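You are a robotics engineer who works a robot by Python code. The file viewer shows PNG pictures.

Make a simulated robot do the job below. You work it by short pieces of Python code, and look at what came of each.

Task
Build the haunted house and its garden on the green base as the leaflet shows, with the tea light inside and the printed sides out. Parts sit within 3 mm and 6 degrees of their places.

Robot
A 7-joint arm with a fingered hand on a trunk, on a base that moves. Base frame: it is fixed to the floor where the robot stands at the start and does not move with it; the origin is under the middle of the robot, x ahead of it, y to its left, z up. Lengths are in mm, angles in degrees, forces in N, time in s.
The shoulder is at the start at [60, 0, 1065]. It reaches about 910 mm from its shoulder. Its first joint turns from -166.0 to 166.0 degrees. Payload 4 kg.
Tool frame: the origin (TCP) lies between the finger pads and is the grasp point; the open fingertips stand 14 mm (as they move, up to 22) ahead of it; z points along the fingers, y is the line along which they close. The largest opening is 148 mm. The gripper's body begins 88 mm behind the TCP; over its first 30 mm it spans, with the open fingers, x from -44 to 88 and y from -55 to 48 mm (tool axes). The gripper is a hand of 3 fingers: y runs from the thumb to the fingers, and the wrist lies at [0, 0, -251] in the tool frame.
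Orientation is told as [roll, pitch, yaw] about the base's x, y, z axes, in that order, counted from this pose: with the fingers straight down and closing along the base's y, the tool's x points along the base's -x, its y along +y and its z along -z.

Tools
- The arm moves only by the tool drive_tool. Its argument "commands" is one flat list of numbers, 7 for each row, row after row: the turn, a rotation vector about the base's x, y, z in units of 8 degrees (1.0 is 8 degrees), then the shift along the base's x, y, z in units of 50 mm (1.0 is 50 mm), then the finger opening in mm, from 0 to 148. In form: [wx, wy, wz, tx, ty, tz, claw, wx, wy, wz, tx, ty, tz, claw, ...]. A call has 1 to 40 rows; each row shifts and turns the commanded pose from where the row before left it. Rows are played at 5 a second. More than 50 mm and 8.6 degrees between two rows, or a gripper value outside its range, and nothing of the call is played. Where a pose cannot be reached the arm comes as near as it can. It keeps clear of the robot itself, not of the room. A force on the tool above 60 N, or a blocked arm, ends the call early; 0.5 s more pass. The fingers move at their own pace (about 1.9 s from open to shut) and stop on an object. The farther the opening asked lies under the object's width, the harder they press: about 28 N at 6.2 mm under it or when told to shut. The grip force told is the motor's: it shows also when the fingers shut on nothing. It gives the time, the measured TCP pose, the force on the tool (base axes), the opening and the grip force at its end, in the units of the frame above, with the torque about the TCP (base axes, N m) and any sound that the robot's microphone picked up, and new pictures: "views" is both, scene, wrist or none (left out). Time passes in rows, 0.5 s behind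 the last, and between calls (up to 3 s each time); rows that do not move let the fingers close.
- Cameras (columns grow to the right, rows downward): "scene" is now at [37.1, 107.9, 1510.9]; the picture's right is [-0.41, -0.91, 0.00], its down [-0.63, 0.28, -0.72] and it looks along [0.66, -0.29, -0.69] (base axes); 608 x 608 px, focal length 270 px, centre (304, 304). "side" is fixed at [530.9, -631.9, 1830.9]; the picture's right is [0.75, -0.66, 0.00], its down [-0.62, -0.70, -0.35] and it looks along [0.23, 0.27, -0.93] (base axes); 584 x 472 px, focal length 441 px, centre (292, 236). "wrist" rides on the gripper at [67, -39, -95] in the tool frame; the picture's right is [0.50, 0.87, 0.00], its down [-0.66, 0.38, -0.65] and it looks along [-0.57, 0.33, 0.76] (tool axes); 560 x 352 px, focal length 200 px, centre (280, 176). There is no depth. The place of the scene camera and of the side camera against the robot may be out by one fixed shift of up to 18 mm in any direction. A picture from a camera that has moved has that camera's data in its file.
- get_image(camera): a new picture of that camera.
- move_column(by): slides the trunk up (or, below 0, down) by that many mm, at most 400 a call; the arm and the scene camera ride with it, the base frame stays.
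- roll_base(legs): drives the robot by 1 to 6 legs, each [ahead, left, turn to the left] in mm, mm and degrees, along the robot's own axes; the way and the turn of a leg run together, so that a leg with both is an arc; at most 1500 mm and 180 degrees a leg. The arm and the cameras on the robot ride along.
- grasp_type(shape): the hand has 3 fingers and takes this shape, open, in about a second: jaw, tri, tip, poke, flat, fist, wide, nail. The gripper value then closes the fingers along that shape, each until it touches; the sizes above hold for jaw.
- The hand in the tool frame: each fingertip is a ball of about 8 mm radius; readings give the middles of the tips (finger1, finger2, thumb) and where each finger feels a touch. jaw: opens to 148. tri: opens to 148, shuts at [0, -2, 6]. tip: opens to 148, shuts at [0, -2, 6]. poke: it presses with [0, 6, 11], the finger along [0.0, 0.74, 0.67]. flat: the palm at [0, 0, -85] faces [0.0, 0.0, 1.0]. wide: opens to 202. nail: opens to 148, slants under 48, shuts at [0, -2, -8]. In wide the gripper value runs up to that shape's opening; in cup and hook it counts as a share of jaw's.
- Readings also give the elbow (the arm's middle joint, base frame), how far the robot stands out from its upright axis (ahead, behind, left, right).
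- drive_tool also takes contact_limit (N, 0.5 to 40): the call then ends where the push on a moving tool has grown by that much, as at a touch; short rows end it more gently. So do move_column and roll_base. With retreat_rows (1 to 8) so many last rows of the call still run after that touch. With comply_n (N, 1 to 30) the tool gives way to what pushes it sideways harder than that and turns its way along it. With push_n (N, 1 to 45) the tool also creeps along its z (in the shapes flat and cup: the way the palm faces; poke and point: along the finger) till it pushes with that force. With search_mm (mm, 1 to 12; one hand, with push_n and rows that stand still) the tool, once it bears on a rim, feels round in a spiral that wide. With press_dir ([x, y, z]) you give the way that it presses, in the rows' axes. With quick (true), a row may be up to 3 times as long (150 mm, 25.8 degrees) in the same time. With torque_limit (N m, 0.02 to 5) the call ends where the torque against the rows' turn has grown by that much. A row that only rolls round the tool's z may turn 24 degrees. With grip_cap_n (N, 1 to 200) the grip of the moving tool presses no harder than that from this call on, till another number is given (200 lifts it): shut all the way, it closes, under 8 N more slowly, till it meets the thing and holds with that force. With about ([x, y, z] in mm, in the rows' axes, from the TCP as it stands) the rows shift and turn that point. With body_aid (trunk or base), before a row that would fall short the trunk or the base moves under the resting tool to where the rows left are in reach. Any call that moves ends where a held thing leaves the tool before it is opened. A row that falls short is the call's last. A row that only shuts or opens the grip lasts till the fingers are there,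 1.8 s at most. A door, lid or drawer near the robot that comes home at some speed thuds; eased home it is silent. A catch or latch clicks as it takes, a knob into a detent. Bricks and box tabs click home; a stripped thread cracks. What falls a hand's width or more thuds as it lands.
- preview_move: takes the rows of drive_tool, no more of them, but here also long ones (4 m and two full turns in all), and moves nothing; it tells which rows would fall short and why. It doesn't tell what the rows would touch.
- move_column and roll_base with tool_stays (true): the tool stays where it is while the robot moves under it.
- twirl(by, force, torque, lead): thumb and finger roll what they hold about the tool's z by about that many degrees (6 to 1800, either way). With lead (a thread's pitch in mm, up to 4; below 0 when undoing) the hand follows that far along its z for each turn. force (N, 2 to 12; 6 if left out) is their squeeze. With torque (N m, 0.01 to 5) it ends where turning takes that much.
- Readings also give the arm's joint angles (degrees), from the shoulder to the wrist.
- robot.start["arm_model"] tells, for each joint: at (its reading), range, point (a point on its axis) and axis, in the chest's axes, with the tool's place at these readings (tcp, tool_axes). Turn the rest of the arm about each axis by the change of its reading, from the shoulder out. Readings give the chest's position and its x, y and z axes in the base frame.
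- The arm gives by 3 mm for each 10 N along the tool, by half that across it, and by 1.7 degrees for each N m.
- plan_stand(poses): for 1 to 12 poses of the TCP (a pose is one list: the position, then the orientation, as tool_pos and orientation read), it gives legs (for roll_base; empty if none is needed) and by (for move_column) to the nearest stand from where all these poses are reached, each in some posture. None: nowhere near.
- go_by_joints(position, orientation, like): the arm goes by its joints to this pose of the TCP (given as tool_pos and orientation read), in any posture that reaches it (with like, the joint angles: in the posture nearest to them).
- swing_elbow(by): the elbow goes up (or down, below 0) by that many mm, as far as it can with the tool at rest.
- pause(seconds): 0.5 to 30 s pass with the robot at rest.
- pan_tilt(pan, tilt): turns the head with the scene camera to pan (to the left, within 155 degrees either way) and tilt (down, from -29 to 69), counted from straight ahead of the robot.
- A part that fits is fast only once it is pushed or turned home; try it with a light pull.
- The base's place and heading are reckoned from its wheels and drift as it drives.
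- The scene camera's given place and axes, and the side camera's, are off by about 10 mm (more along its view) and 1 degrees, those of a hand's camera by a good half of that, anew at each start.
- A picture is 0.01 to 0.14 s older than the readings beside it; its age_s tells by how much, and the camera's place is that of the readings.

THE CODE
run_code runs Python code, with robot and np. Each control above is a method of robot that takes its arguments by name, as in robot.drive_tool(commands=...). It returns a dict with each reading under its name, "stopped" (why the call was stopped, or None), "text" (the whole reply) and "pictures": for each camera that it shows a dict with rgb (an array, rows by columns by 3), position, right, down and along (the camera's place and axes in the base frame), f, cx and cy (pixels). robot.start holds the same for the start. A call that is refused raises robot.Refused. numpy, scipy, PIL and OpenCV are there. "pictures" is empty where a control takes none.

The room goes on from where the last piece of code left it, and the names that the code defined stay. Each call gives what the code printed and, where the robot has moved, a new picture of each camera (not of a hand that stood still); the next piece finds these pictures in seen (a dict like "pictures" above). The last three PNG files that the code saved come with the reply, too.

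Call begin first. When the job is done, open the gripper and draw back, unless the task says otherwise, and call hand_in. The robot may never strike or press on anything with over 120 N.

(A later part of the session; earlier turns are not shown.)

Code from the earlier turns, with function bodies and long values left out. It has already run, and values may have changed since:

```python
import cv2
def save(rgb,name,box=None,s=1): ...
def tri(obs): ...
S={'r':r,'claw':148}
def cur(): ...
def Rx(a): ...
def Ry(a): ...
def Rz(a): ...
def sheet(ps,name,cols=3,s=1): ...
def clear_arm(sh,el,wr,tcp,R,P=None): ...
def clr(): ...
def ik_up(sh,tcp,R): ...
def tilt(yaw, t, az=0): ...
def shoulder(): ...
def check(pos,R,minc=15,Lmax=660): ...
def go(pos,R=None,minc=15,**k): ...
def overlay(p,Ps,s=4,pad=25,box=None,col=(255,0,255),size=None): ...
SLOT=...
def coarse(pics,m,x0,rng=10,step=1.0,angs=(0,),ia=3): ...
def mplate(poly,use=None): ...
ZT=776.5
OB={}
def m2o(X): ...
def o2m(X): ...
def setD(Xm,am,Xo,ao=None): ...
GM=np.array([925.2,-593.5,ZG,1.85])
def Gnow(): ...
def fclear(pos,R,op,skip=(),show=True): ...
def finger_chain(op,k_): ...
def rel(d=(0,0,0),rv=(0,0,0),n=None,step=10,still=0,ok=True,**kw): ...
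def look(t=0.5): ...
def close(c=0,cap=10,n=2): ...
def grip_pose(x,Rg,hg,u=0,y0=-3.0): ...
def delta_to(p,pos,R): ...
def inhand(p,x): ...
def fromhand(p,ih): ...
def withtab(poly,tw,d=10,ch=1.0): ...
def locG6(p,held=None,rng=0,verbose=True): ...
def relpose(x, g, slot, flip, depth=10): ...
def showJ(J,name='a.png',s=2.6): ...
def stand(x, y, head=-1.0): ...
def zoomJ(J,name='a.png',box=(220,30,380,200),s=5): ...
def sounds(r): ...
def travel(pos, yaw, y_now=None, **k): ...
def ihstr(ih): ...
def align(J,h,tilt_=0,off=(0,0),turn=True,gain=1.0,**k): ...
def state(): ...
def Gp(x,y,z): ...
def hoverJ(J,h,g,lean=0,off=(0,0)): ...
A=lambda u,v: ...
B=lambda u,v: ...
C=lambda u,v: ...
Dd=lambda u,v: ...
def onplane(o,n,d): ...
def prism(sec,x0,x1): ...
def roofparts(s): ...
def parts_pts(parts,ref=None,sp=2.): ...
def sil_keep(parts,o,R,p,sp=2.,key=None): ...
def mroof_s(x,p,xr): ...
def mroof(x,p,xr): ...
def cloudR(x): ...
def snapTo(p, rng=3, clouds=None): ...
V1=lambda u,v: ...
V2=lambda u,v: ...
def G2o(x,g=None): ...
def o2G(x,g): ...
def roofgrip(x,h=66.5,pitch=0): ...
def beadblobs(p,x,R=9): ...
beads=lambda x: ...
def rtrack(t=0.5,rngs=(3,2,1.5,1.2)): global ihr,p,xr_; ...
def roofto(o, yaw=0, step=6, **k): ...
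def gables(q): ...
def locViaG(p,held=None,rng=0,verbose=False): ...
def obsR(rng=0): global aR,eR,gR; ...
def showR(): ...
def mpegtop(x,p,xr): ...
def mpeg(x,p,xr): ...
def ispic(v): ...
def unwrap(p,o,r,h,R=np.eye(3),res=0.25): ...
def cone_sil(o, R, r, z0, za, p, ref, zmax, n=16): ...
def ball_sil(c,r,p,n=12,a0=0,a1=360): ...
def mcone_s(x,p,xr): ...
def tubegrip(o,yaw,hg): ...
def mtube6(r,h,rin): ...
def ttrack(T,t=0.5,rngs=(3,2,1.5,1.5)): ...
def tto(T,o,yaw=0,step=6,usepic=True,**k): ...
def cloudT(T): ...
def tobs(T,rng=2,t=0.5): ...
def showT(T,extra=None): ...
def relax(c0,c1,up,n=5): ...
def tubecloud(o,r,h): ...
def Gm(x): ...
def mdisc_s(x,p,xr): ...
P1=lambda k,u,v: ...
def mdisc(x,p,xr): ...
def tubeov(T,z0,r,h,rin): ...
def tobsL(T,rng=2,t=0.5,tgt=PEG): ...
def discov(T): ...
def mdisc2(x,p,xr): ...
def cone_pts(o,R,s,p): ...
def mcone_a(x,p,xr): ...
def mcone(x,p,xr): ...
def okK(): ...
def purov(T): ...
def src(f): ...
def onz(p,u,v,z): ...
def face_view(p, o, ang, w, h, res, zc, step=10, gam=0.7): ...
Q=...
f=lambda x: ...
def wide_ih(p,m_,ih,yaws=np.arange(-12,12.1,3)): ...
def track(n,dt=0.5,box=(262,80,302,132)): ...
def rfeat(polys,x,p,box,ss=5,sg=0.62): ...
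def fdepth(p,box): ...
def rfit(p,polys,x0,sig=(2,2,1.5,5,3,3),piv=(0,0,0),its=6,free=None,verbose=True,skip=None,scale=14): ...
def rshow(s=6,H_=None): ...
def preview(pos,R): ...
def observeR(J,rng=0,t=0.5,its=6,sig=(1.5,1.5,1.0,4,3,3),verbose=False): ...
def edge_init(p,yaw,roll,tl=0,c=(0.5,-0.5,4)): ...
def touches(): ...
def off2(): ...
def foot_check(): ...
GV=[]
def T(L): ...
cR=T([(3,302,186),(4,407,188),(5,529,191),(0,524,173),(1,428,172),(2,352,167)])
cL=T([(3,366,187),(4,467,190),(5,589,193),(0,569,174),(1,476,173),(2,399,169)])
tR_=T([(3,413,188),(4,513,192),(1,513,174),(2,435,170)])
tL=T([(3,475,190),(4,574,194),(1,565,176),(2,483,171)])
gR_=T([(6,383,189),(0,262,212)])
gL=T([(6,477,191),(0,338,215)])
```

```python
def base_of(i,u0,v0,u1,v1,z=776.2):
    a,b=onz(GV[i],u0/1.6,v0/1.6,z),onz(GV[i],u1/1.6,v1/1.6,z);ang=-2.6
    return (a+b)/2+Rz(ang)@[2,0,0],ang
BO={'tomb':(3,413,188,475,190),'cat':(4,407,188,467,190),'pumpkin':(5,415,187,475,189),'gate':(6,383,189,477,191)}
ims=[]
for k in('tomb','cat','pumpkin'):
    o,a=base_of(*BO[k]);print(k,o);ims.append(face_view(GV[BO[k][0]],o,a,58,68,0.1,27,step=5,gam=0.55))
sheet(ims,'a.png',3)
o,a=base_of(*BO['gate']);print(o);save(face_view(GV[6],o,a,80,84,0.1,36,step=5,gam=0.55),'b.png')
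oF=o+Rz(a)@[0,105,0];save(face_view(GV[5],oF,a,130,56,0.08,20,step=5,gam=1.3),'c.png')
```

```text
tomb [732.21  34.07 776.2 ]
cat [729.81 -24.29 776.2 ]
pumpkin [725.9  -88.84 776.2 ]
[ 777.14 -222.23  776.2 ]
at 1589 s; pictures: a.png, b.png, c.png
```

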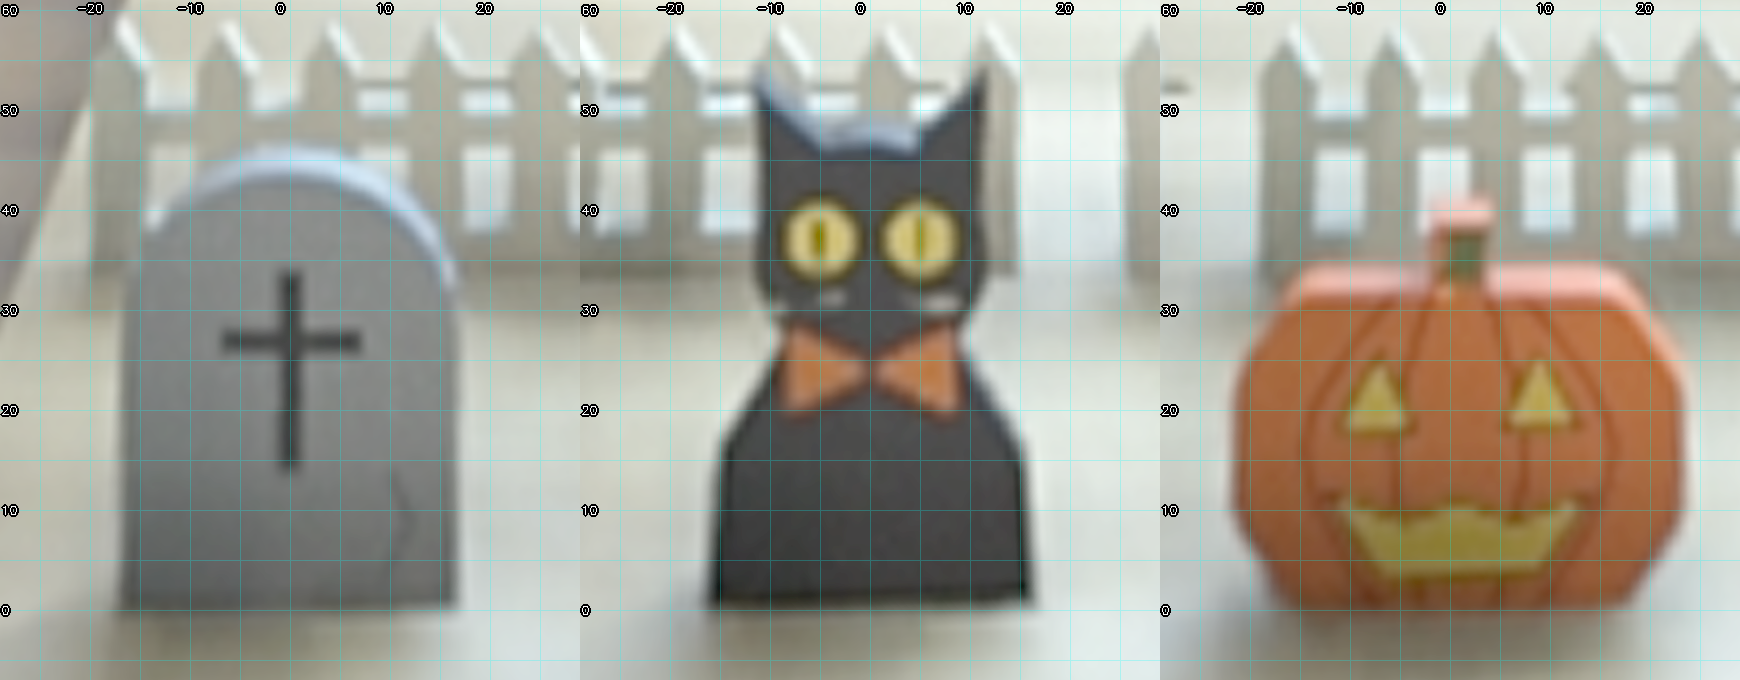

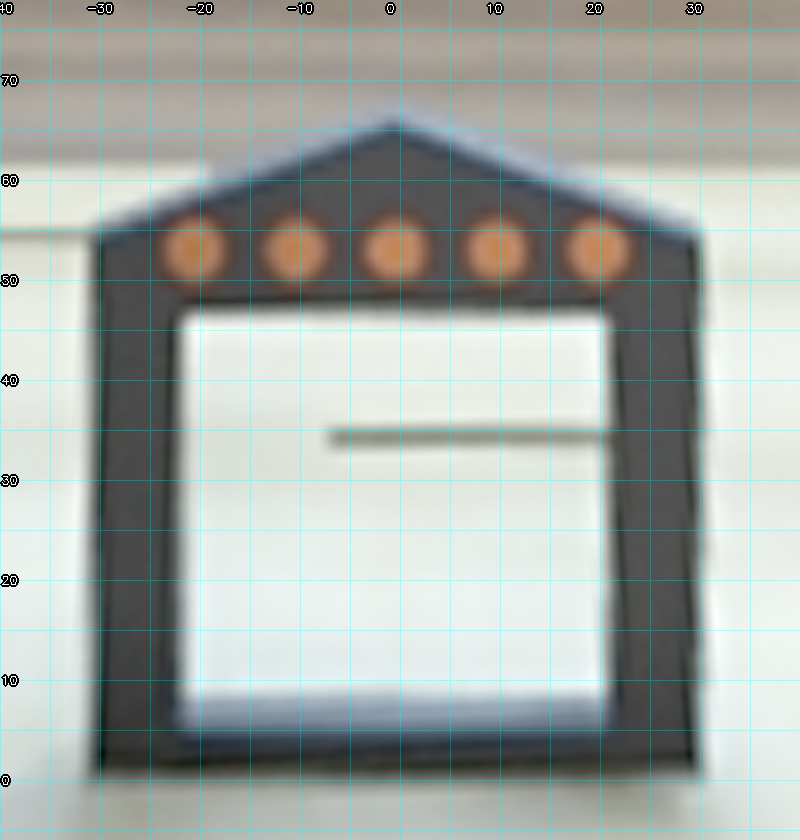

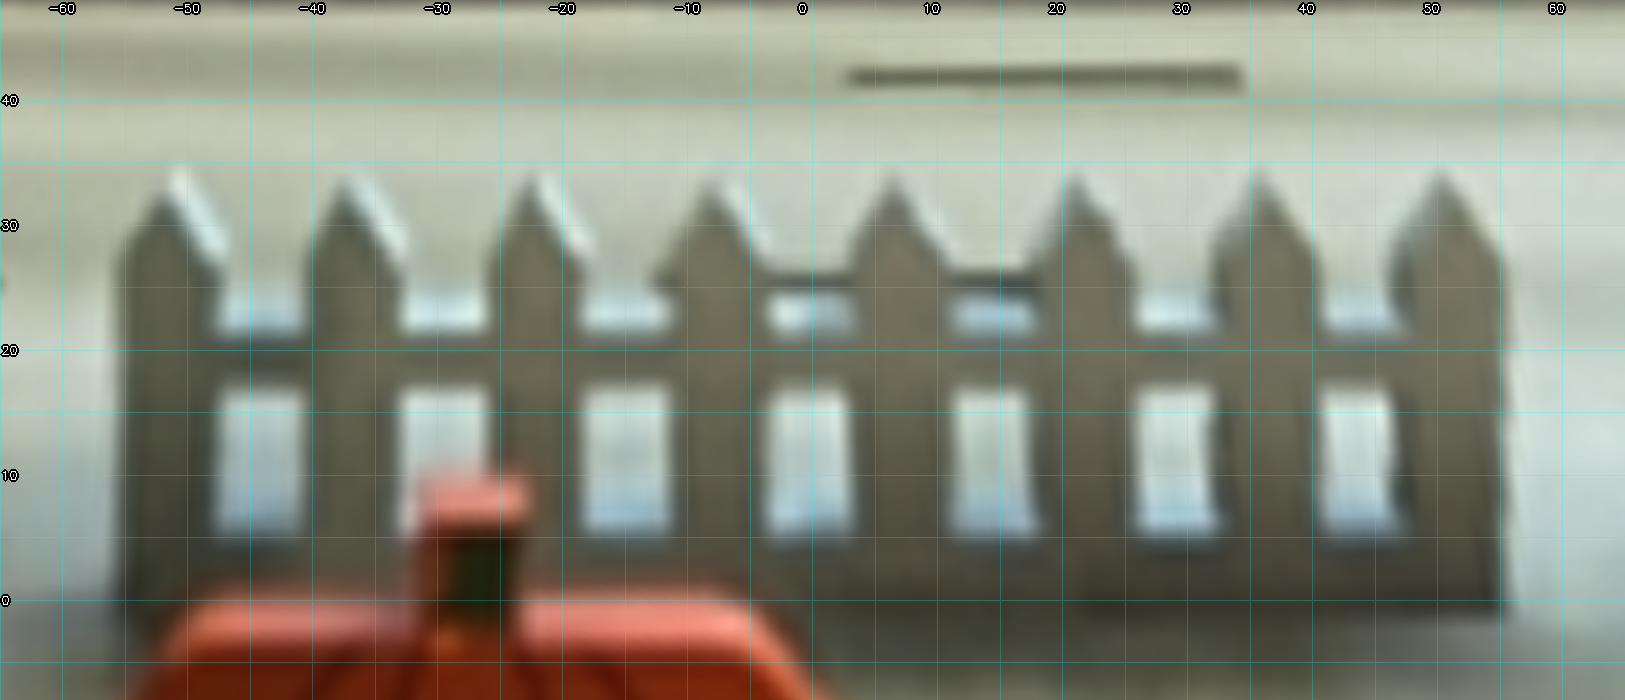

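```python
TOMB=[(-17,0),(17,0)]+[(17*np.cos(a),27+17*np.sin(a)) for a in np.linspace(0,np.pi,13)]
CAT=[(-16,0),(16,0),(15,16),(8.7,27),(11.4,33),(11,53),(4.5,46),(0,46.5),(-4.5,46),(-11,53),(-11.4,33),(-8.7,27),(-15,16)]
PUMP=[(-16,0),(16,0),(23,10),(23,21.7),(16,31.7),(3,31.7),(3.3,38),(-2,38),(-2.5,31.7),(-16,31.7),(-23,21.7),(-23,10)]
GATE=[(-30,0),(30,0),(30,54),(0,66),(-30,54)];GHOLE=[(-22,5),(-22,47),(22,47),(22,5)]
PC=np.linspace(-51.7,51.7,8);FENCE=[(-55.7,0),(55.7,0)]
for i,c in enumerate(PC[::-1]): FENCE+=([(c+4,22.5)] if i else [])+[(c+4,28.5),(c,35.7),(c-4,28.5)]+([(c-4,22.5)] if i<7 else [])
FHOLES=[[(a+4,6.3),(a+4,18.5),(b-4,18.5),(b-4,6.3)] for a,b in zip(PC[:-1],PC[1:])]
g=Gnow();print(g,shoulder())
def place_clear(slot,hg,roll=0,lean=0,iht=-2,ops=(3,26)):
    s=SLOT[slot];Rp=Rz(g[3])@Ry(lean);R=Rp@Ry(-iht)@Rx(roll)@tilt(-90,0);pos=Gp(s[0],s[1],0)+Rp@[0,0,hg]-R@[0,-2.8,4];w={}
    for op in ops:
        for dz in range(0,130,8):
            for k,v in fclear(pos+[0,0,dz],R,op,show=False).items(): w[k]=min(w.get(k,99),v)
    print(slot,hg,'roll',roll,'lean',lean,'body dir',(-R[:,2]).round(2),'reach %.0f'%ik_up(shoulder(),pos,R)[2],dict(sorted(w.items(),key=lambda t:t[1])[:4]),check(pos,R),clear_arm(shoulder(),*ik_up(shoulder(),pos,R)[:2],pos,R))
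for a in[('cat',37,0,0),('cat',37,0,-2.5),('cat',37,20,0),('cat',37,-20,0),('cat',37,-28,0),('tomb',30,0,0),('tomb',30,-15,0),('pumpkin',20,0,0),('pumpkin',20,-10,0),('gate',53,0,0),('fenceL',20,0,0),('fenceR',20,0,0),('fenceR',20,-10,0)]: place_clear(*a)
Q=(OB['roof']-GM[:3])@Rz(GM[3]);print(Q.min(0),Q.max(0));Q=(OB['ceil']-GM[:3])@Rz(GM[3]);print(Q.min(0),Q.max(0))
```

```text
[ 921.05 -612.35  781.51    0.47] [ 273.07 -392.72 1148.39]
cat 37 roll 0 lean 0 body dir [0.03 0.   1.  ] reach 612 {'roof': 2.3, 'ceil': 4.9, 'front': 14.8, 'gfront': 16.5} True {'upper': 175, 'fore': 80, 'hand': 115, 'cam': 114}
cat 37 roll 0 lean -2.5 body dir [-0.01 -0.    1.  ] reach 600 {'ceil': 8.7, 'roof': 9.4, 'front': 18.5, 'gfront': 23.2} True {'upper': 189, 'fore': 80, 'hand': 105, 'cam': 110}
cat 37 roll 20 lean 0 body dir [ 0.04 -0.34  0.94] reach 650 {'ceil': 4.9, 'front': 12.7, 'roof': 14.3, 'sideR': 17.3} True {'upper': 120, 'fore': 44, 'hand': 118, 'cam': 105}
cat 37 roll -20 lean 0 body dir [0.03 0.34 0.94] reach 588 {'ceil': 4.9, 'front': 12.7, 'roof': 15.8, 'sideL': 17.2} True {'upper': 188, 'fore': 78, 'hand': 113, 'cam': 130}
cat 37 roll -28 lean 0 body dir [0.03 0.47 0.88] reach 583 {'ceil': 5.1, 'front': 13.4, 'roof': 15.6, 'sideL': 17.9} True {'upper': 185, 'fore': 70, 'hand': 113, 'cam': 138}
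tomb 30 roll 0 lean 0 body dir [0.03 0.   1.  ] reach 594 {'ceil': 4.2, 'front': 12.5, 'roof': 16.2, 'gfront': 26.0} True {'upper': 188, 'fore': 82, 'hand': 113, 'cam': 118}
tomb 30 roll -15 lean 0 body dir [0.03 0.26 0.97] reach 581 {'ceil': 5.5, 'front': 15.4, 'roof': 15.9, 'gfront': 25.7} True {'upper': 196, 'fore': 80, 'hand': 112, 'cam': 134}
too far 669.0988453222515
Traceback (most recent call last):
  File "code218", line 15, in <module>
    for a in[('cat',37,0,0),('cat',37,0,-2.5),('cat',37,20,0),('cat',37,-20,0),('cat',37,-28,0),('tomb',30,0,0),('tomb',30,-15,0),('pumpkin',20,0,0),('pumpkin',20,-10,0),('gate',53,0,0),('fenceL',20,0,0),('fenceR',20,0,0),('fenceR',20,-10,0)]: place_clear(*a)
                                                                                                                                                                                                                                                    ~~~~~~~~~~~^^^^
  File "code218", line 14, in place_clear
    print(slot,hg,'roll',roll,'lean',lean,'body dir',(-R[:,2]).round(2),'reach %.0f'%ik_up(shoulder(),pos,R)[2],dict(sorted(w.items(),key=lambda t:t[1])[:4]),check(pos,R),clear_arm(shoulder(),*ik_up(shoulder(),pos,R)[:2],pos,R))
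                                                                                                                                                                           ~~~~~~~~~^^^^^^^^^^^^^^^^^^^^^^^^^^^^^^^^^^^^^^^^^^^^^^^
  File "code24", line 12, in clear_arm
    d,t=segd(P,sh,el);out['upper']=(d-58).min()
        ~~~~^^^^^^^^^
  File "code24", line 8, in segd
    d=b-a;t=np.clip((P-a)@d/(d@d),0,1);return np.linalg.norm(P-a-t[:,None]*d,axis=1),t
      ~^~
TypeError: unsupported operand type(s) for -: 'NoneType' and 'float'
at 1589 s; pictures: none, as the robot has not moved
```

```python
def place_clear(slot,hg,roll=0,lean=0,iht=-2,ops=(3,26),dy=0):
    s=SLOT[slot];Rp=Rz(g[3])@Ry(lean);R=Rp@Ry(-iht)@Rx(roll)@tilt(-90,0);pos=Gp(s[0],s[1],0)+Rp@[0,0,hg]-R@[0,-2.8,4];w={};sh=shoulder()+[0,dy,0]
    for op in ops:
        for dz in range(0,130,8):
            for k,v in fclear(pos+[0,0,dz],R,op,show=False).items(): w[k]=min(w.get(k,99),v)
    el,wr,L=ik_up(sh,pos,R)
    print(slot,hg,'roll',roll,'lean',lean,'dy',dy,'reach %.0f'%L,dict(sorted(w.items(),key=lambda t:t[1])[:4]),None if el is None else clear_arm(sh,el,wr,pos,R))
for dy in(0,-100):
  for a in[('pumpkin',20,0,0),('pumpkin',20,-10,0),('gate',53,0,0),('fenceL',20,0,0),('fenceR',20,0,0),('fenceR',20,-10,0)]: place_clear(*a,dy=dy)
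Q=(OB['roof']-GM[:3])@Rz(GM[3]);print(Q.min(0),Q.max(0));Q=(OB['ceil']-GM[:3])@Rz(GM[3]);print(Q.min(0),Q.max(0))
print([finger_chain(o,0) for o in(3,16,26)])
```

```text
pumpkin 20 roll 0 lean 0 dy 0 reach 669 {'ceil': 7.4, 'tree': 10.2, 'coneT': 14.7, 'front': 17.0} None
pumpkin 20 roll -10 lean 0 dy 0 reach 648 {'ceil': 4.8, 'tree': 9.8, 'front': 13.8, 'coneT': 15.8} {'upper': 121, 'fore': 43, 'hand': 120, 'cam': 134}
gate 53 roll 0 lean 0 dy 0 reach 586 {'ceil': 58.3, 'roof': 65.6, 'front': 65.8, 'gfront': 77.0} {'upper': 219, 'fore': 77, 'hand': 64, 'cam': 64}
fenceL 20 roll 0 lean 0 dy 0 reach 552 {'ceil': 55.1, 'roof': 59.1, 'front': 63.0, 'gfront': 69.3} {'upper': 221, 'fore': 58, 'hand': 64, 'cam': 78}
fenceR 20 roll 0 lean 0 dy 0 reach 641 {'tree': 60.2, 'ceil': 64.3, 'coneT': 72.7, 'front': 74.1} {'upper': 148, 'fore': 36, 'hand': 71, 'cam': 83}
fenceR 20 roll -10 lean 0 dy 0 reach 617 {'tree': 60.8, 'ceil': 61.3, 'coneT': 69.2, 'purpleT': 70.8} {'upper': 171, 'fore': 43, 'hand': 70, 'cam': 91}
pumpkin 20 roll 0 lean 0 dy -100 reach 624 {'ceil': 7.4, 'tree': 10.2, 'coneT': 14.7, 'front': 17.0} {'upper': 152, 'fore': 64, 'hand': 121, 'cam': 127}
pumpkin 20 roll -10 lean 0 dy -100 reach 609 {'ceil': 4.8, 'tree': 9.8, 'front': 13.8, 'coneT': 15.8} {'upper': 165, 'fore': 69, 'hand': 120, 'cam': 134}
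gate 53 roll 0 lean 0 dy -100 reach 547 {'ceil': 58.3, 'roof': 65.6, 'front': 65.8, 'gfront': 77.0} {'upper': 243, 'fore': 82, 'hand': 64, 'cam': 64}
fenceL 20 roll 0 lean 0 dy -100 reach 529 {'ceil': 55.1, 'roof': 59.1, 'front': 63.0, 'gfront': 69.3} {'upper': 231, 'fore': 60, 'hand': 64, 'cam': 78}
fenceR 20 roll 0 lean 0 dy -100 reach 590 {'tree': 60.2, 'ceil': 64.3, 'coneT': 72.7, 'front': 74.1} {'upper': 195, 'fore': 55, 'hand': 71, 'cam': 83}
fenceR 20 roll -10 lean 0 dy -100 reach 571 {'tree': 60.8, 'ceil': 61.3, 'coneT': 69.2, 'purpleT': 70.8} {'upper': 205, 'fore': 55, 'hand': 70, 'cam': 91}
[-35.85 -59.89  82.  ] [ 35.85  59.89 154.4 ]
[-47.97 -66.    70.  ] [48.03 68.   77.5 ]
[[array([8.23, 4.75, 6.  ]), array([ 17.26,   9.96, -14.06]), array([ 36.52,  21.09, -40.26]), array([ 30.31,  17.5 , -90.  ])], [array([13.86,  8.  ,  6.  ]), array([ 22.62,  13.06, -14.32]), array([ 40.93,  23.63, -41.39]), array([ 30.31,  17.5 , -90.  ])], [array([18.19, 10.5 ,  6.  ]), array([ 26.74,  15.44, -14.53]), array([ 44.32,  25.59, -42.26]), array([ 30.31,  17.5 , -90.  ])]]
at 1589 s; pictures: none, as the robot has not moved
```

```python
def skip_print(polys):
    def f(p,box,x):
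        a=rfeat(polys,x,p,box)[...,0]>0.9
        return cv2.erode(a.astype(np.uint8),np.ones((3,3),np.uint8))>0
    return f
def mkJ(name,key,poly0,slot,xo,hg,roll=0,holes=(),u=0,pr=True):
    J=dict(name=name,key=key,poly0=poly0,poly=withtab(poly0,SLOT[slot][2]-0.7),RG=Rx(roll)@tilt(-90,0),hg=hg,u=u,y0=-2.8,slot=SLOT[slot],flip=0,loc=locG6,xm=o2m(xo),holes=list(holes))
    J['polys']=[J['poly']]+list(holes);J['polys0']=[poly0]+list(holes);J['m']=mplate(J['poly']);J['m0']=mplate(poly0);J['skip']=skip_print(J['polys']) if pr else None;J['skip0']=skip_print(J['polys0']) if pr else None
    return J
gpose=lambda J,x:grip_pose(x,J['RG'],J['hg'],J['u'],J['y0'])
def locT(J,x,rng=0,sig=(3,3,.4,.8,1.2,.2),its=6):
    p=look()
    if rng: x=coarse([p],J['m0'],x,rng=rng,step=0.5 if rng<4 else 1)
    x=np.array(x);x[2]=ZT;x[5]=0
    x=rfit(p,J['polys0'],x,sig=sig,its=its,verbose=False,skip=J['skip0']);d,rv=delta_to(p,*gpose(J,x));J.update(x0=x,p0=p)
    print('part',x,'cost %.2f'%rfit.info['cost'],'to grip',d,rv);return x,d,rv
def hoverT(J,op=30,hover=45,rng=6):
    x=np.r_[m2o(J['xm']),-1.05+S['D'][2],0,0];gp,gR=gpose(J,x);fclear(gp,gR,op,skip=(J['key'],));print('reach',ik_up(shoulder(),gp,gR)[2])
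    go(gp+[0,0,hover+40],gR,claw=op);go(gp+[0,0,hover],gR,step=15);return locT(J,x,rng)
J=JM=mkJ('tomb','tomb',TOMB,'tomb',[732,34,ZT],30)
go(cur()[0]+[0,0,70],claw=40);travel([725,-120,940],-91)
hoverT(J);save(rshow(8),'a.png');print(S['r']['joint angles'],S['r']['elbow'])
```

```text
finger clearance {'cat': 10.1, 'fenceA': 24.4, 'fenceB': 52.5, 'pumpkin': 58.4}
reach 632.9145583594901
part [730.76  36.28 776.32  -1.48   0.55   0.05] cost 0.29 to grip [ -0.02   2.74 -44.84] [0.08 0.11 1.13]
[-61.2, 75.7, -43.8, 49.7, 46.0, 68.0, 27.4] [465.9, -120.2, 1205.7]
at 1595 s; pictures: scene, wrist, side, a.png
```

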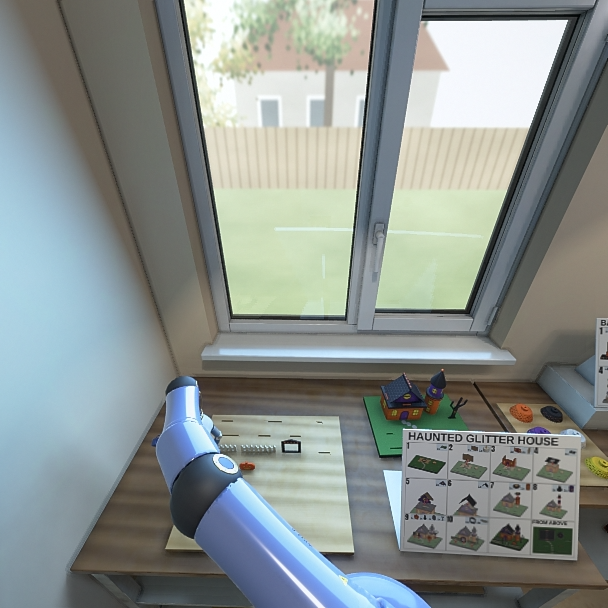

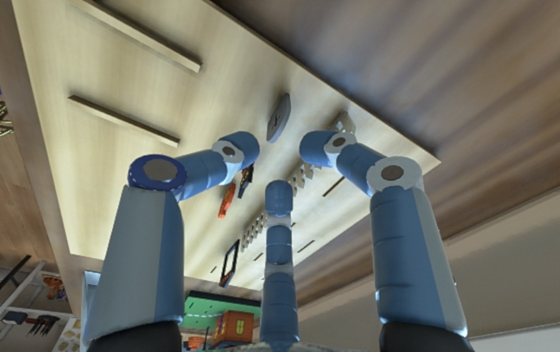

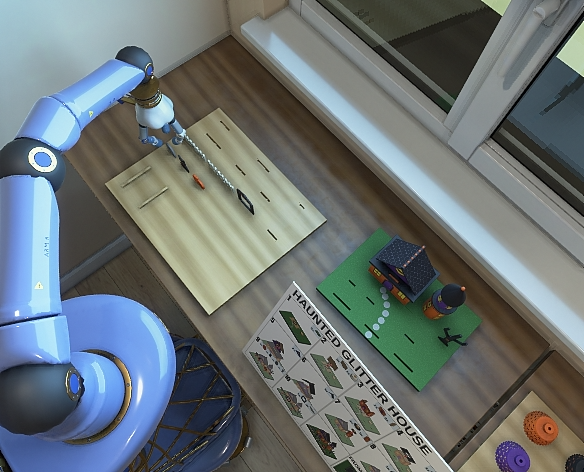

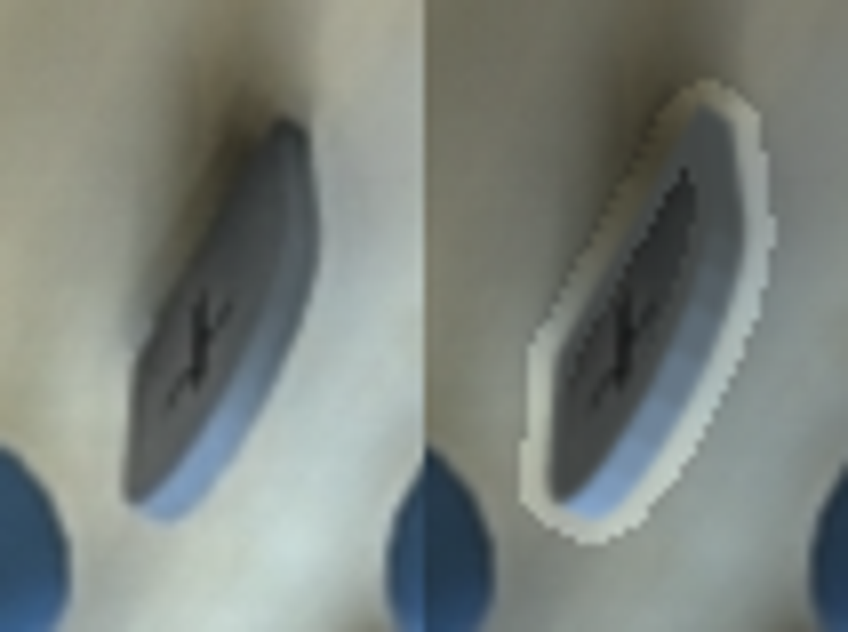

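```python
def grabR(J,cap=20,lift=16,high=35,turn=True):
    x=J['x0'].copy();x[3]=np.clip(x[3],-3.2,-1.5);x[4]=0;d,rv=delta_to(J['p0'],*gpose(J,x))
    rel([d[0],d[1],0],rv);rel([0,0,d[2]+18],step=4,contact_limit=3,ok=False)
    x,d,rv=locT(J,x,sig=(2,2,.4,.5,1,.2));rel(d,step=3,contact_limit=3,ok=False)
    for it in range(3):
        x,d,rv=locT(J,x,sig=(2,2,.4,.5,1,.2))
        if abs(d[0])<0.7 and abs(d[1])<1.0 and abs(d[2])<1.5: break
        rel(d*0.75,step=1)
    im=rshow(6,700);p=J['p0'];ih=inhand(p,x);print(ihstr(ih));setD(J['xm'],-1.05,x[:3])
    close(0,cap);r=rel([0,0,lift],step=1.5,contact_limit=6,ok=False);J['p2']=look();state()
    rel([0,0,high],step=6);del OB[J['key']];J['ih']=ih
    holdfit(J,8);save(np.hstack([im,rshow(6,700)]),'a.png')
def holdfit(J,its=6,t=0.5,sig=(1.5,1.5,1.5,2,3,2)):
    p=look(t);x=rfit(p,J['polys'],fromhand(p,J['ih']),sig=sig,piv=(0,-J['u'],J['hg']),its=its,skip=J['skip']);J['ih']=inhand(p,x);J['p']=p;J['x']=x
grabR(J);holdfit(J,t=2);state()
```

```text
part [730.64  34.34 776.84  -1.21   1.58   0.07] cost 0.36 to grip [ -0.19   0.65 -18.94] [0.22 0.18 0.45]
part [731.13  35.71 776.59  -1.47   0.29   0.09] cost 0.17 to grip [ 0.37 -0.65  1.37] [0.19 0.13 0.18]
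in hand [-0.53 -2.49 34.62] tilt 0.42 roll -0.28 yaw -0.18
drift [ -0.32 -15.37  -1.38]
open 3.5 gf 20.2 tips [[6.3, 4.3, 5.4], [-6.1, 4.2, 5.2], [0.6, -10.2, 4.7]] F [-0.23, -0.04, -0.36] ['touch: [-, -, [-0.6, -5.0, 5.0]]']
open 3.5 gf 20.2 tips [[6.3, 4.3, 5.4], [-6.1, 4.2, 5.2], [0.6, -10.2, 4.7]] ['touch: [-, -, [0.1, -4.6, 4.6]]'] F [0.0, -0.2, -0.23] []
rfit in hand [-2.72 -0.94 35.28] tilt -1.85 roll 0.17 yaw 0.92 cost 0.361 sd [0.16 0.28 0.39 0.29 0.12 0.37]
rfit in hand [-2.83 -0.82 35.48] tilt -1.92 roll 0.02 yaw 0.92 cost 0.315 sd [0.14 0.25 0.38 0.29 0.15 0.33]
open 3.5 gf 19.8 tips [[6.3, 4.3, 5.4], [-6.1, 4.2, 5.2], [0.6, -10.2, 4.7]] ['touch: [-, -, [-0.2, -4.8, 4.0]]'] F [0.09, 0.04, -0.17] []
at 1610 s; pictures: scene, wrist, side, a.png
```

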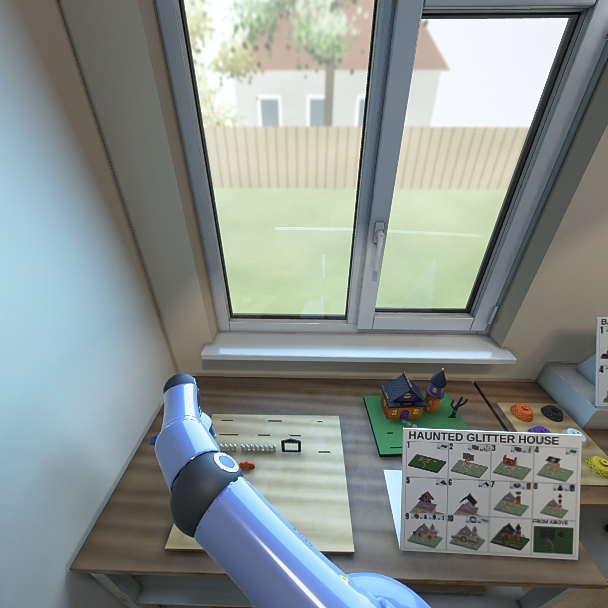

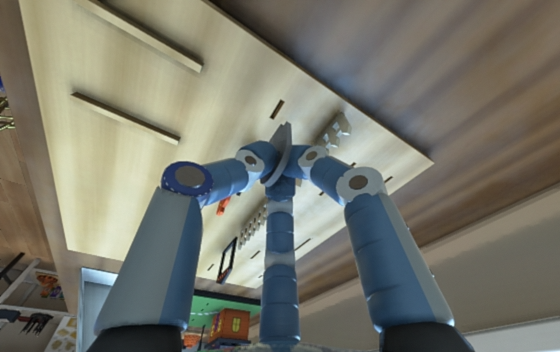

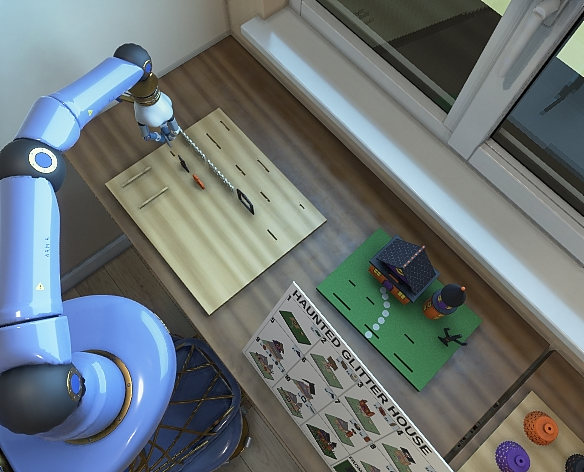

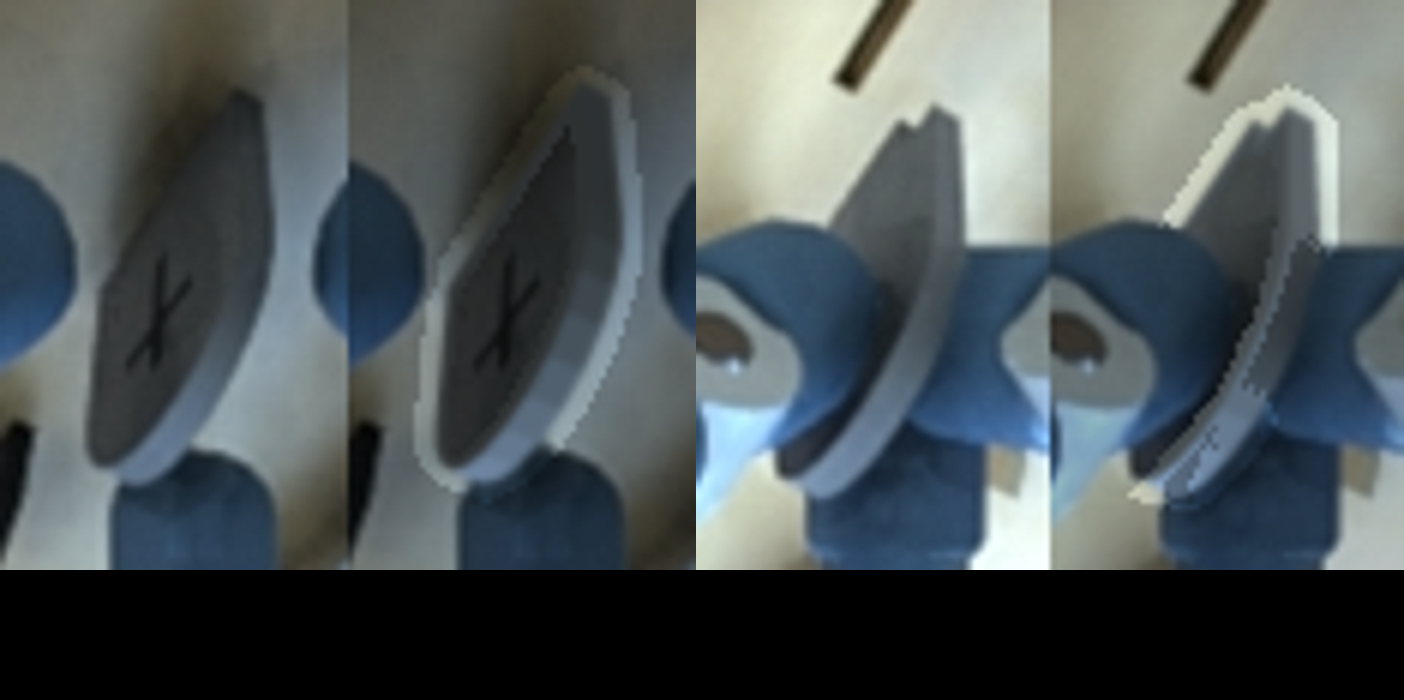

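```python
def observeL(J,rng=0,t=0.5,lock=False):
    # in-hand pose stays as measured over the tray unless lock; the fit only tells whether it has moved
    ih=J['ih'];observeR(J,rng,t,sig=(1,1,0.3,1.5,2,1))
    if not lock:
        J['ih']=ih;x=fromhand(J['p'],ih);e,a,Rs,tip=relpose(x,J['g'],J['slot'],0,10);J.update(x=x,e=e,a=a,Rs=Rs,tip=tip);print('   kept: across %.2f along %.2f up %.2f | yaw %.2f tilt %.2f roll %.2f'%(*e,*a))
def carry(J,lean=-2,back=25,h=30,z=935):
    g=np.r_[Gnow(),0,0];pos,R=hoverJ(J,h,g,lean,(-back,0));p0=cur()[0]
    go([p0[0],p0[1],z-20],step=12);go([785,-330,z],R,step=18);go([pos[0],pos[1],z],R,step=18);fclear(pos,R,5);go(pos,R,step=10)
    observeL(J,rng=10);state()
carry(J);showJ(J);save(rshow(8),'b.png');print(clr(),S['r']['joint angles'])
```

```text
finger clearance {'ceil': 48.0, 'roof': 48.8, 'front': 58.1, 'gfront': 58.7}
tab: across -27.56 along 7.49 up 30.29 | yaw -0.33 tilt -1.80 roll 0.54 | in hand [-2.72 -0.88 35.54] tilt -1.76 roll -0.42 yaw 1.44 dev [-0.09  0.18 -0.06] cost 0.30 | G n 116 inl 1.00 F [-0.03, -0.49, -0.22]
   kept: across -27.48 along 7.31 up 30.35 | yaw 0.20 tilt -1.97 roll 0.09
open 3.5 gf 20.2 tips [[3.8, 3.7, 4.9], [-6.1, 4.2, 5.2], [0.6, -10.2, 4.7]] ['touch: [-, -, [-0.1, -5.2, 4.9]]'] F [-0.03, -0.49, -0.22] []
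{'upper': 230, 'fore': 97, 'hand': 74, 'cam': 69} [-11.2, 63.6, -42.6, 80.5, 48.1, 54.7, -47.1]
at 1622 s; pictures: scene, wrist, side, a.png, b.png
```

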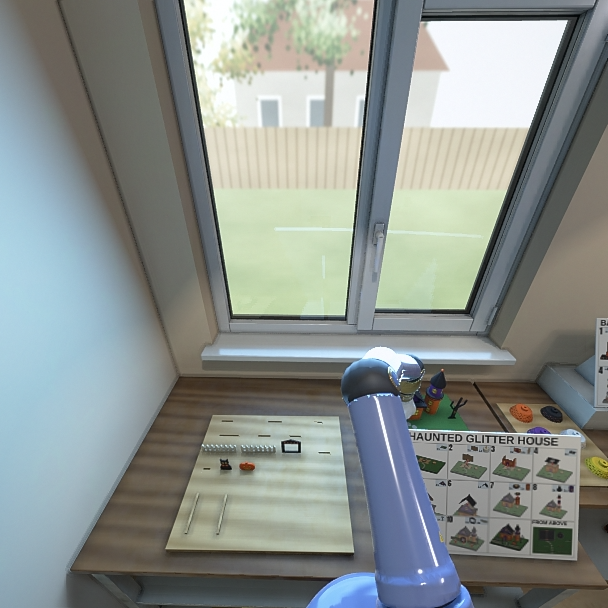

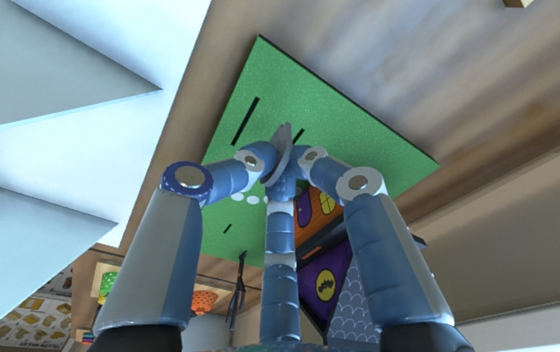

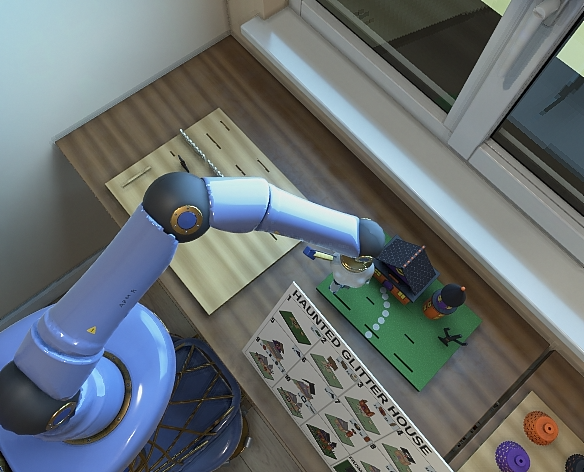

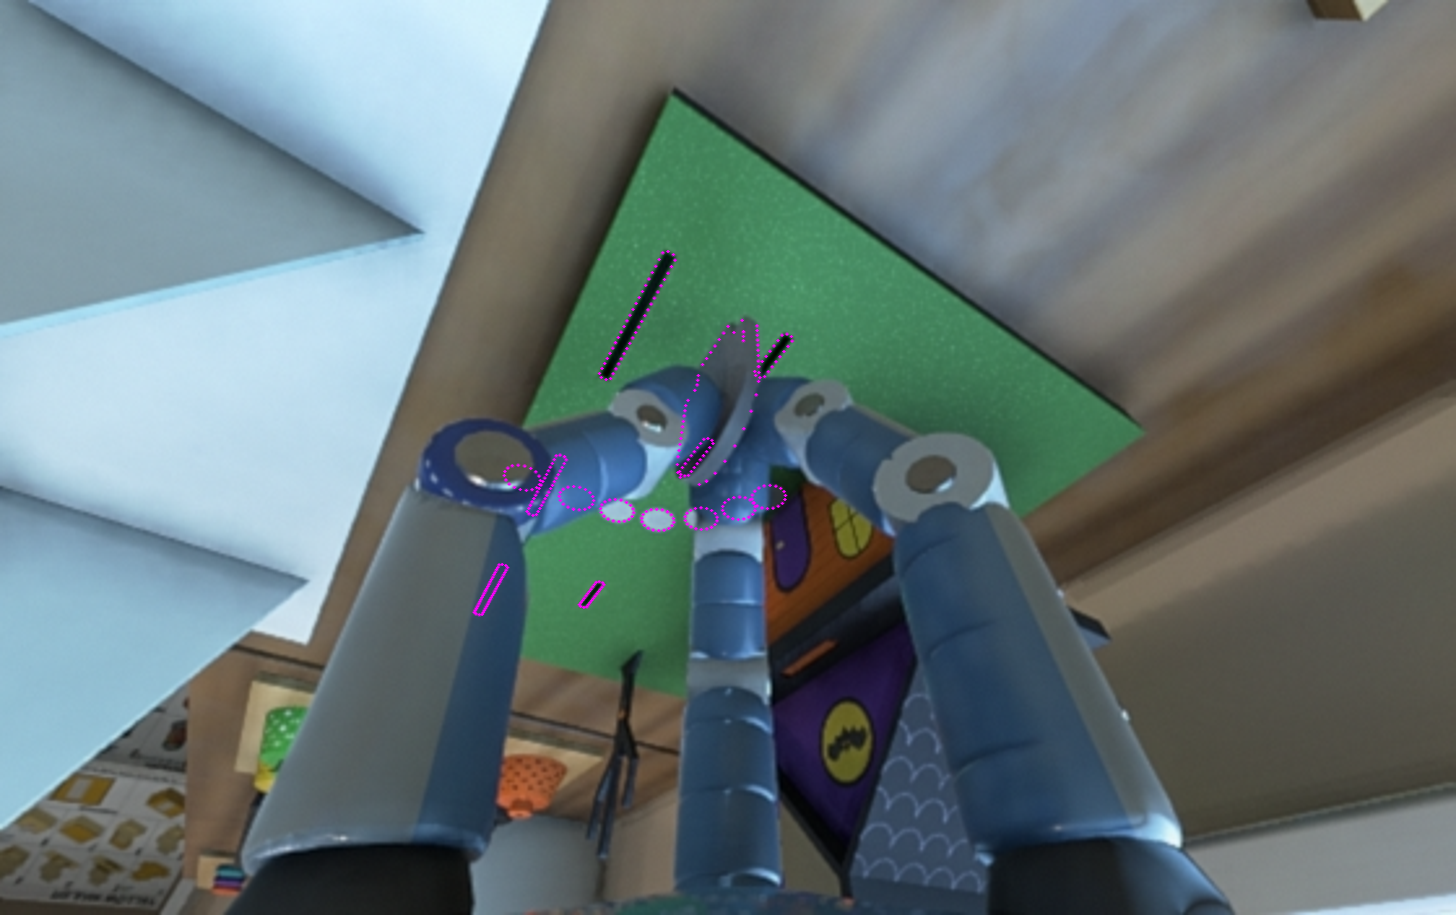

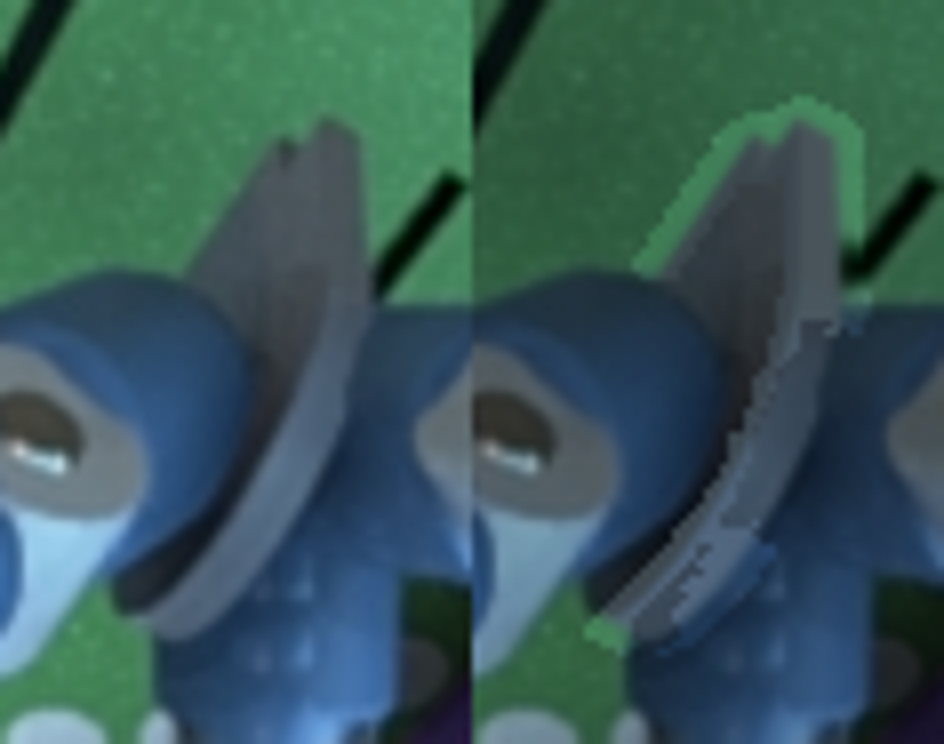

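```python
def servoL(J,h=1.5,lean=0,tol=0.25,maxit=6,off=(0,0)):
    for it in range(maxit):
        e,a=J['e'],J['a'];turn=abs(a[0])>0.5 or abs(a[1]-lean)>0.6 or abs(a[2])>0.6
        if not turn and abs(e[0]-off[0])<tol and abs(e[1]-off[1])<tol*2 and abs(e[2]-h)<1.0: return True
        small=np.linalg.norm(e-[off[0],off[1],h])<1.5 and not turn
        align(J,h+(1.5 if turn else 0),tilt_=lean,off=off,turn=turn,gain=0.65 if small else 1);observeL(J)
    return False
align(J,12,tilt_=-2,off=(-2,0),contact_limit=2,ok=False);observeL(J);fclear(*cur(),4)
print(servoL(J,2.5,-2));fclear(*cur(),4)
zoomJ(J,'a.png',box=(245,95,325,200),s=8)
```

```text
tab: across -2.53 along -0.07 up 12.26 | yaw -0.72 tilt -1.49 roll 0.52 | in hand [-2.69 -1.26 35.45] tilt -1.38 roll -0.48 yaw 1.35 dev [-0.54  0.22  0.05] cost 0.27 | G n 85 inl 1.00 F [0.17, -0.03, -0.25]
   kept: across -1.99 along -0.29 up 12.23 | yaw -0.28 tilt -2.05 roll 0.02
finger clearance {'ceil': 19.1, 'roof': 25.8, 'front': 29.2, 'gfront': 35.0}
tab: across -0.42 along -0.18 up 3.29 | yaw -0.07 tilt -2.00 roll 0.19 | in hand [-2.68 -0.93 35.46] tilt -1.84 roll -0.06 yaw 0.66 dev [-0.13  0.16  0.03] cost 0.23 | G n 94 inl 1.00 F [0.04, -0.33, -0.04]
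   kept: across -0.29 along -0.34 up 3.26 | yaw -0.33 tilt -2.08 roll 0.13
tab: across -0.41 along 0.02 up 2.92 | yaw -0.24 tilt -1.84 roll 0.55 | in hand [-2.58 -1.03 35.53] tilt -1.68 roll -0.41 yaw 0.82 dev [-0.26  0.31 -0.04] cost 0.24 | G n 94 inl 1.00 F [0.1, 0.13, -0.17]
   kept: across -0.15 along -0.30 up 2.97 | yaw -0.33 tilt -2.09 roll 0.13
True
finger clearance {'ceil': 13.5, 'front': 23.6, 'roof': 24.0, 'sideL': 32.5}
at 1627 s; pictures: scene, wrist, side, a.png
```

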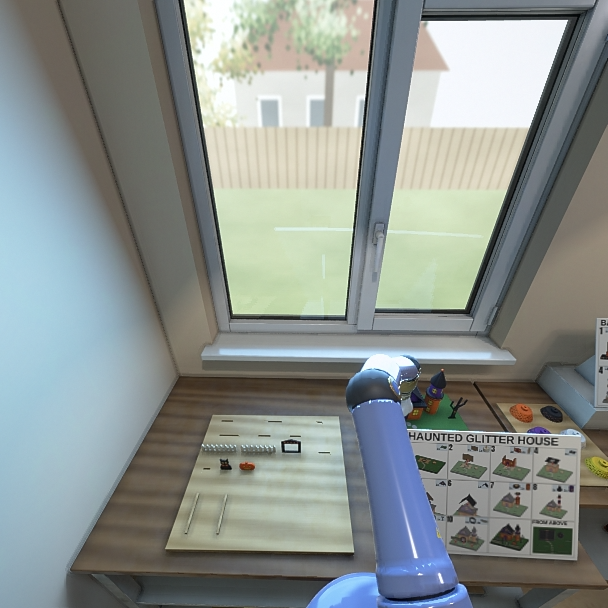

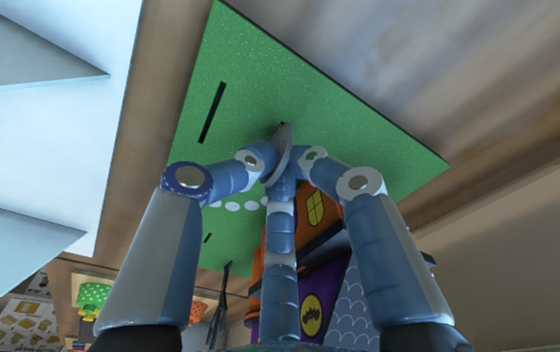

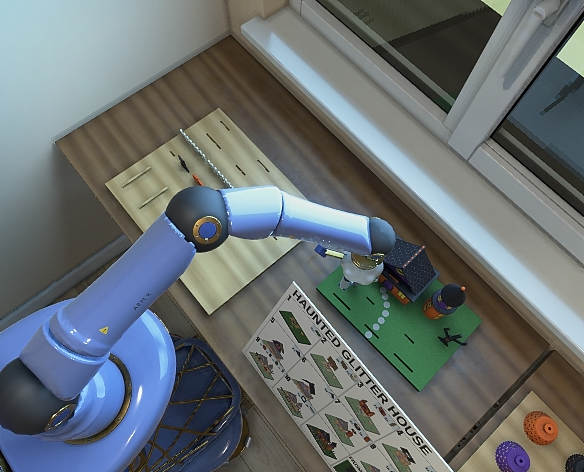

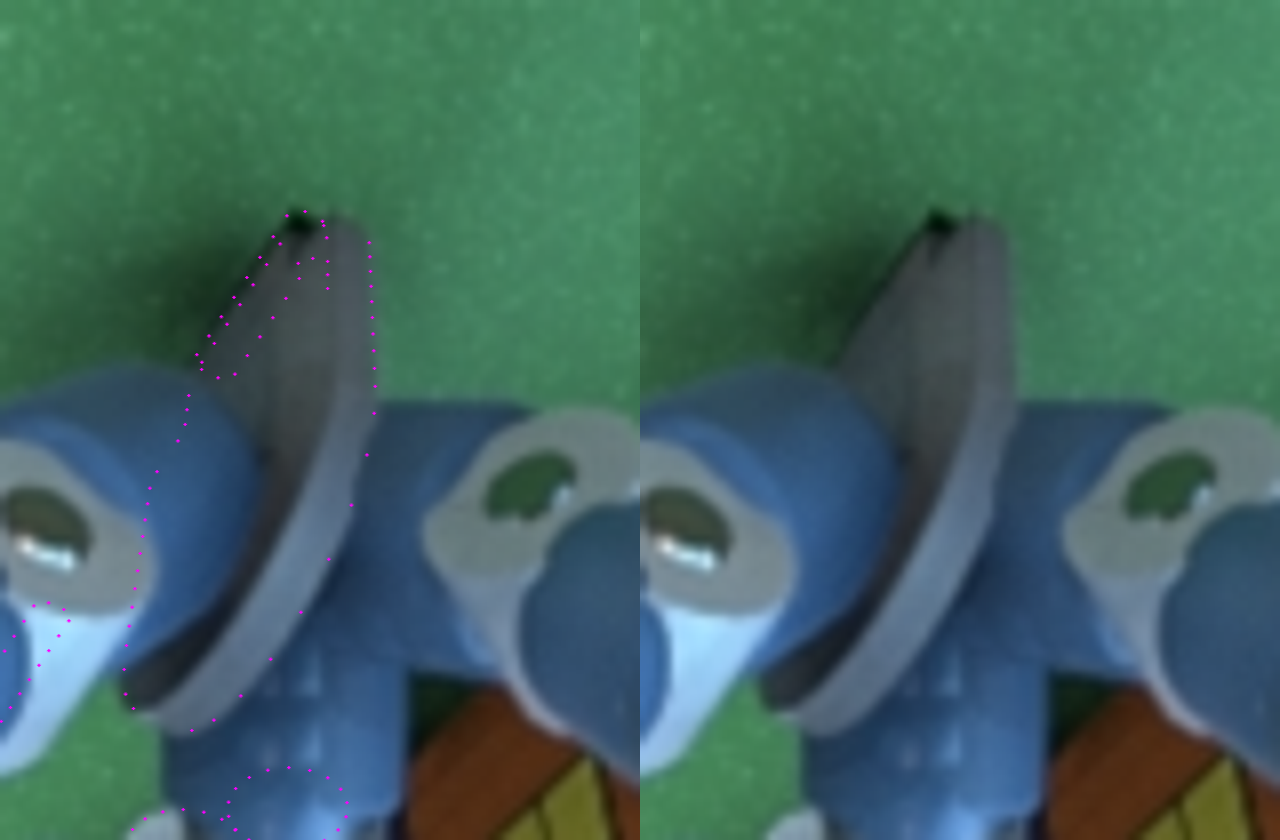

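```python
r=rel([0.15,0.1,-8],step=0.5,contact_limit=1.5);print(sounds(r));observeL(J)
if J['e'][2]<-3:
    align(J,J['e'][2]-0.5,tilt_=-0.4,off=(0,J['e'][1]),step=1,contact_limit=3);observeL(J);fclear(*cur(),24)
    r=rel([0,0,-8],step=0.5,contact_limit=2.5);print(sounds(r));observeL(J);state()
zoomJ(J,'a.png',box=(245,95,325,200),s=8)
```

```text
STOP stopped in row 14: the force on the tool changed by as much as was asked; the commanded pose now lies on the row's line, as far along as the tool got
[]
tab: across -0.24 along 0.20 up -2.86 | yaw -0.17 tilt -1.80 roll 0.60 | in hand [-2.58 -1.02 35.52] tilt -1.62 roll -0.54 yaw 0.80 dev [-0.26  0.33 -0.03] cost 0.18 | G n 97 inl 1.00 F [0.08, 0.11, 0.97]
   kept: across 0.01 along -0.13 up -2.82 | yaw -0.28 tilt -2.11 roll 0.05
at 1631 s; pictures: scene, wrist, side, a.png
```

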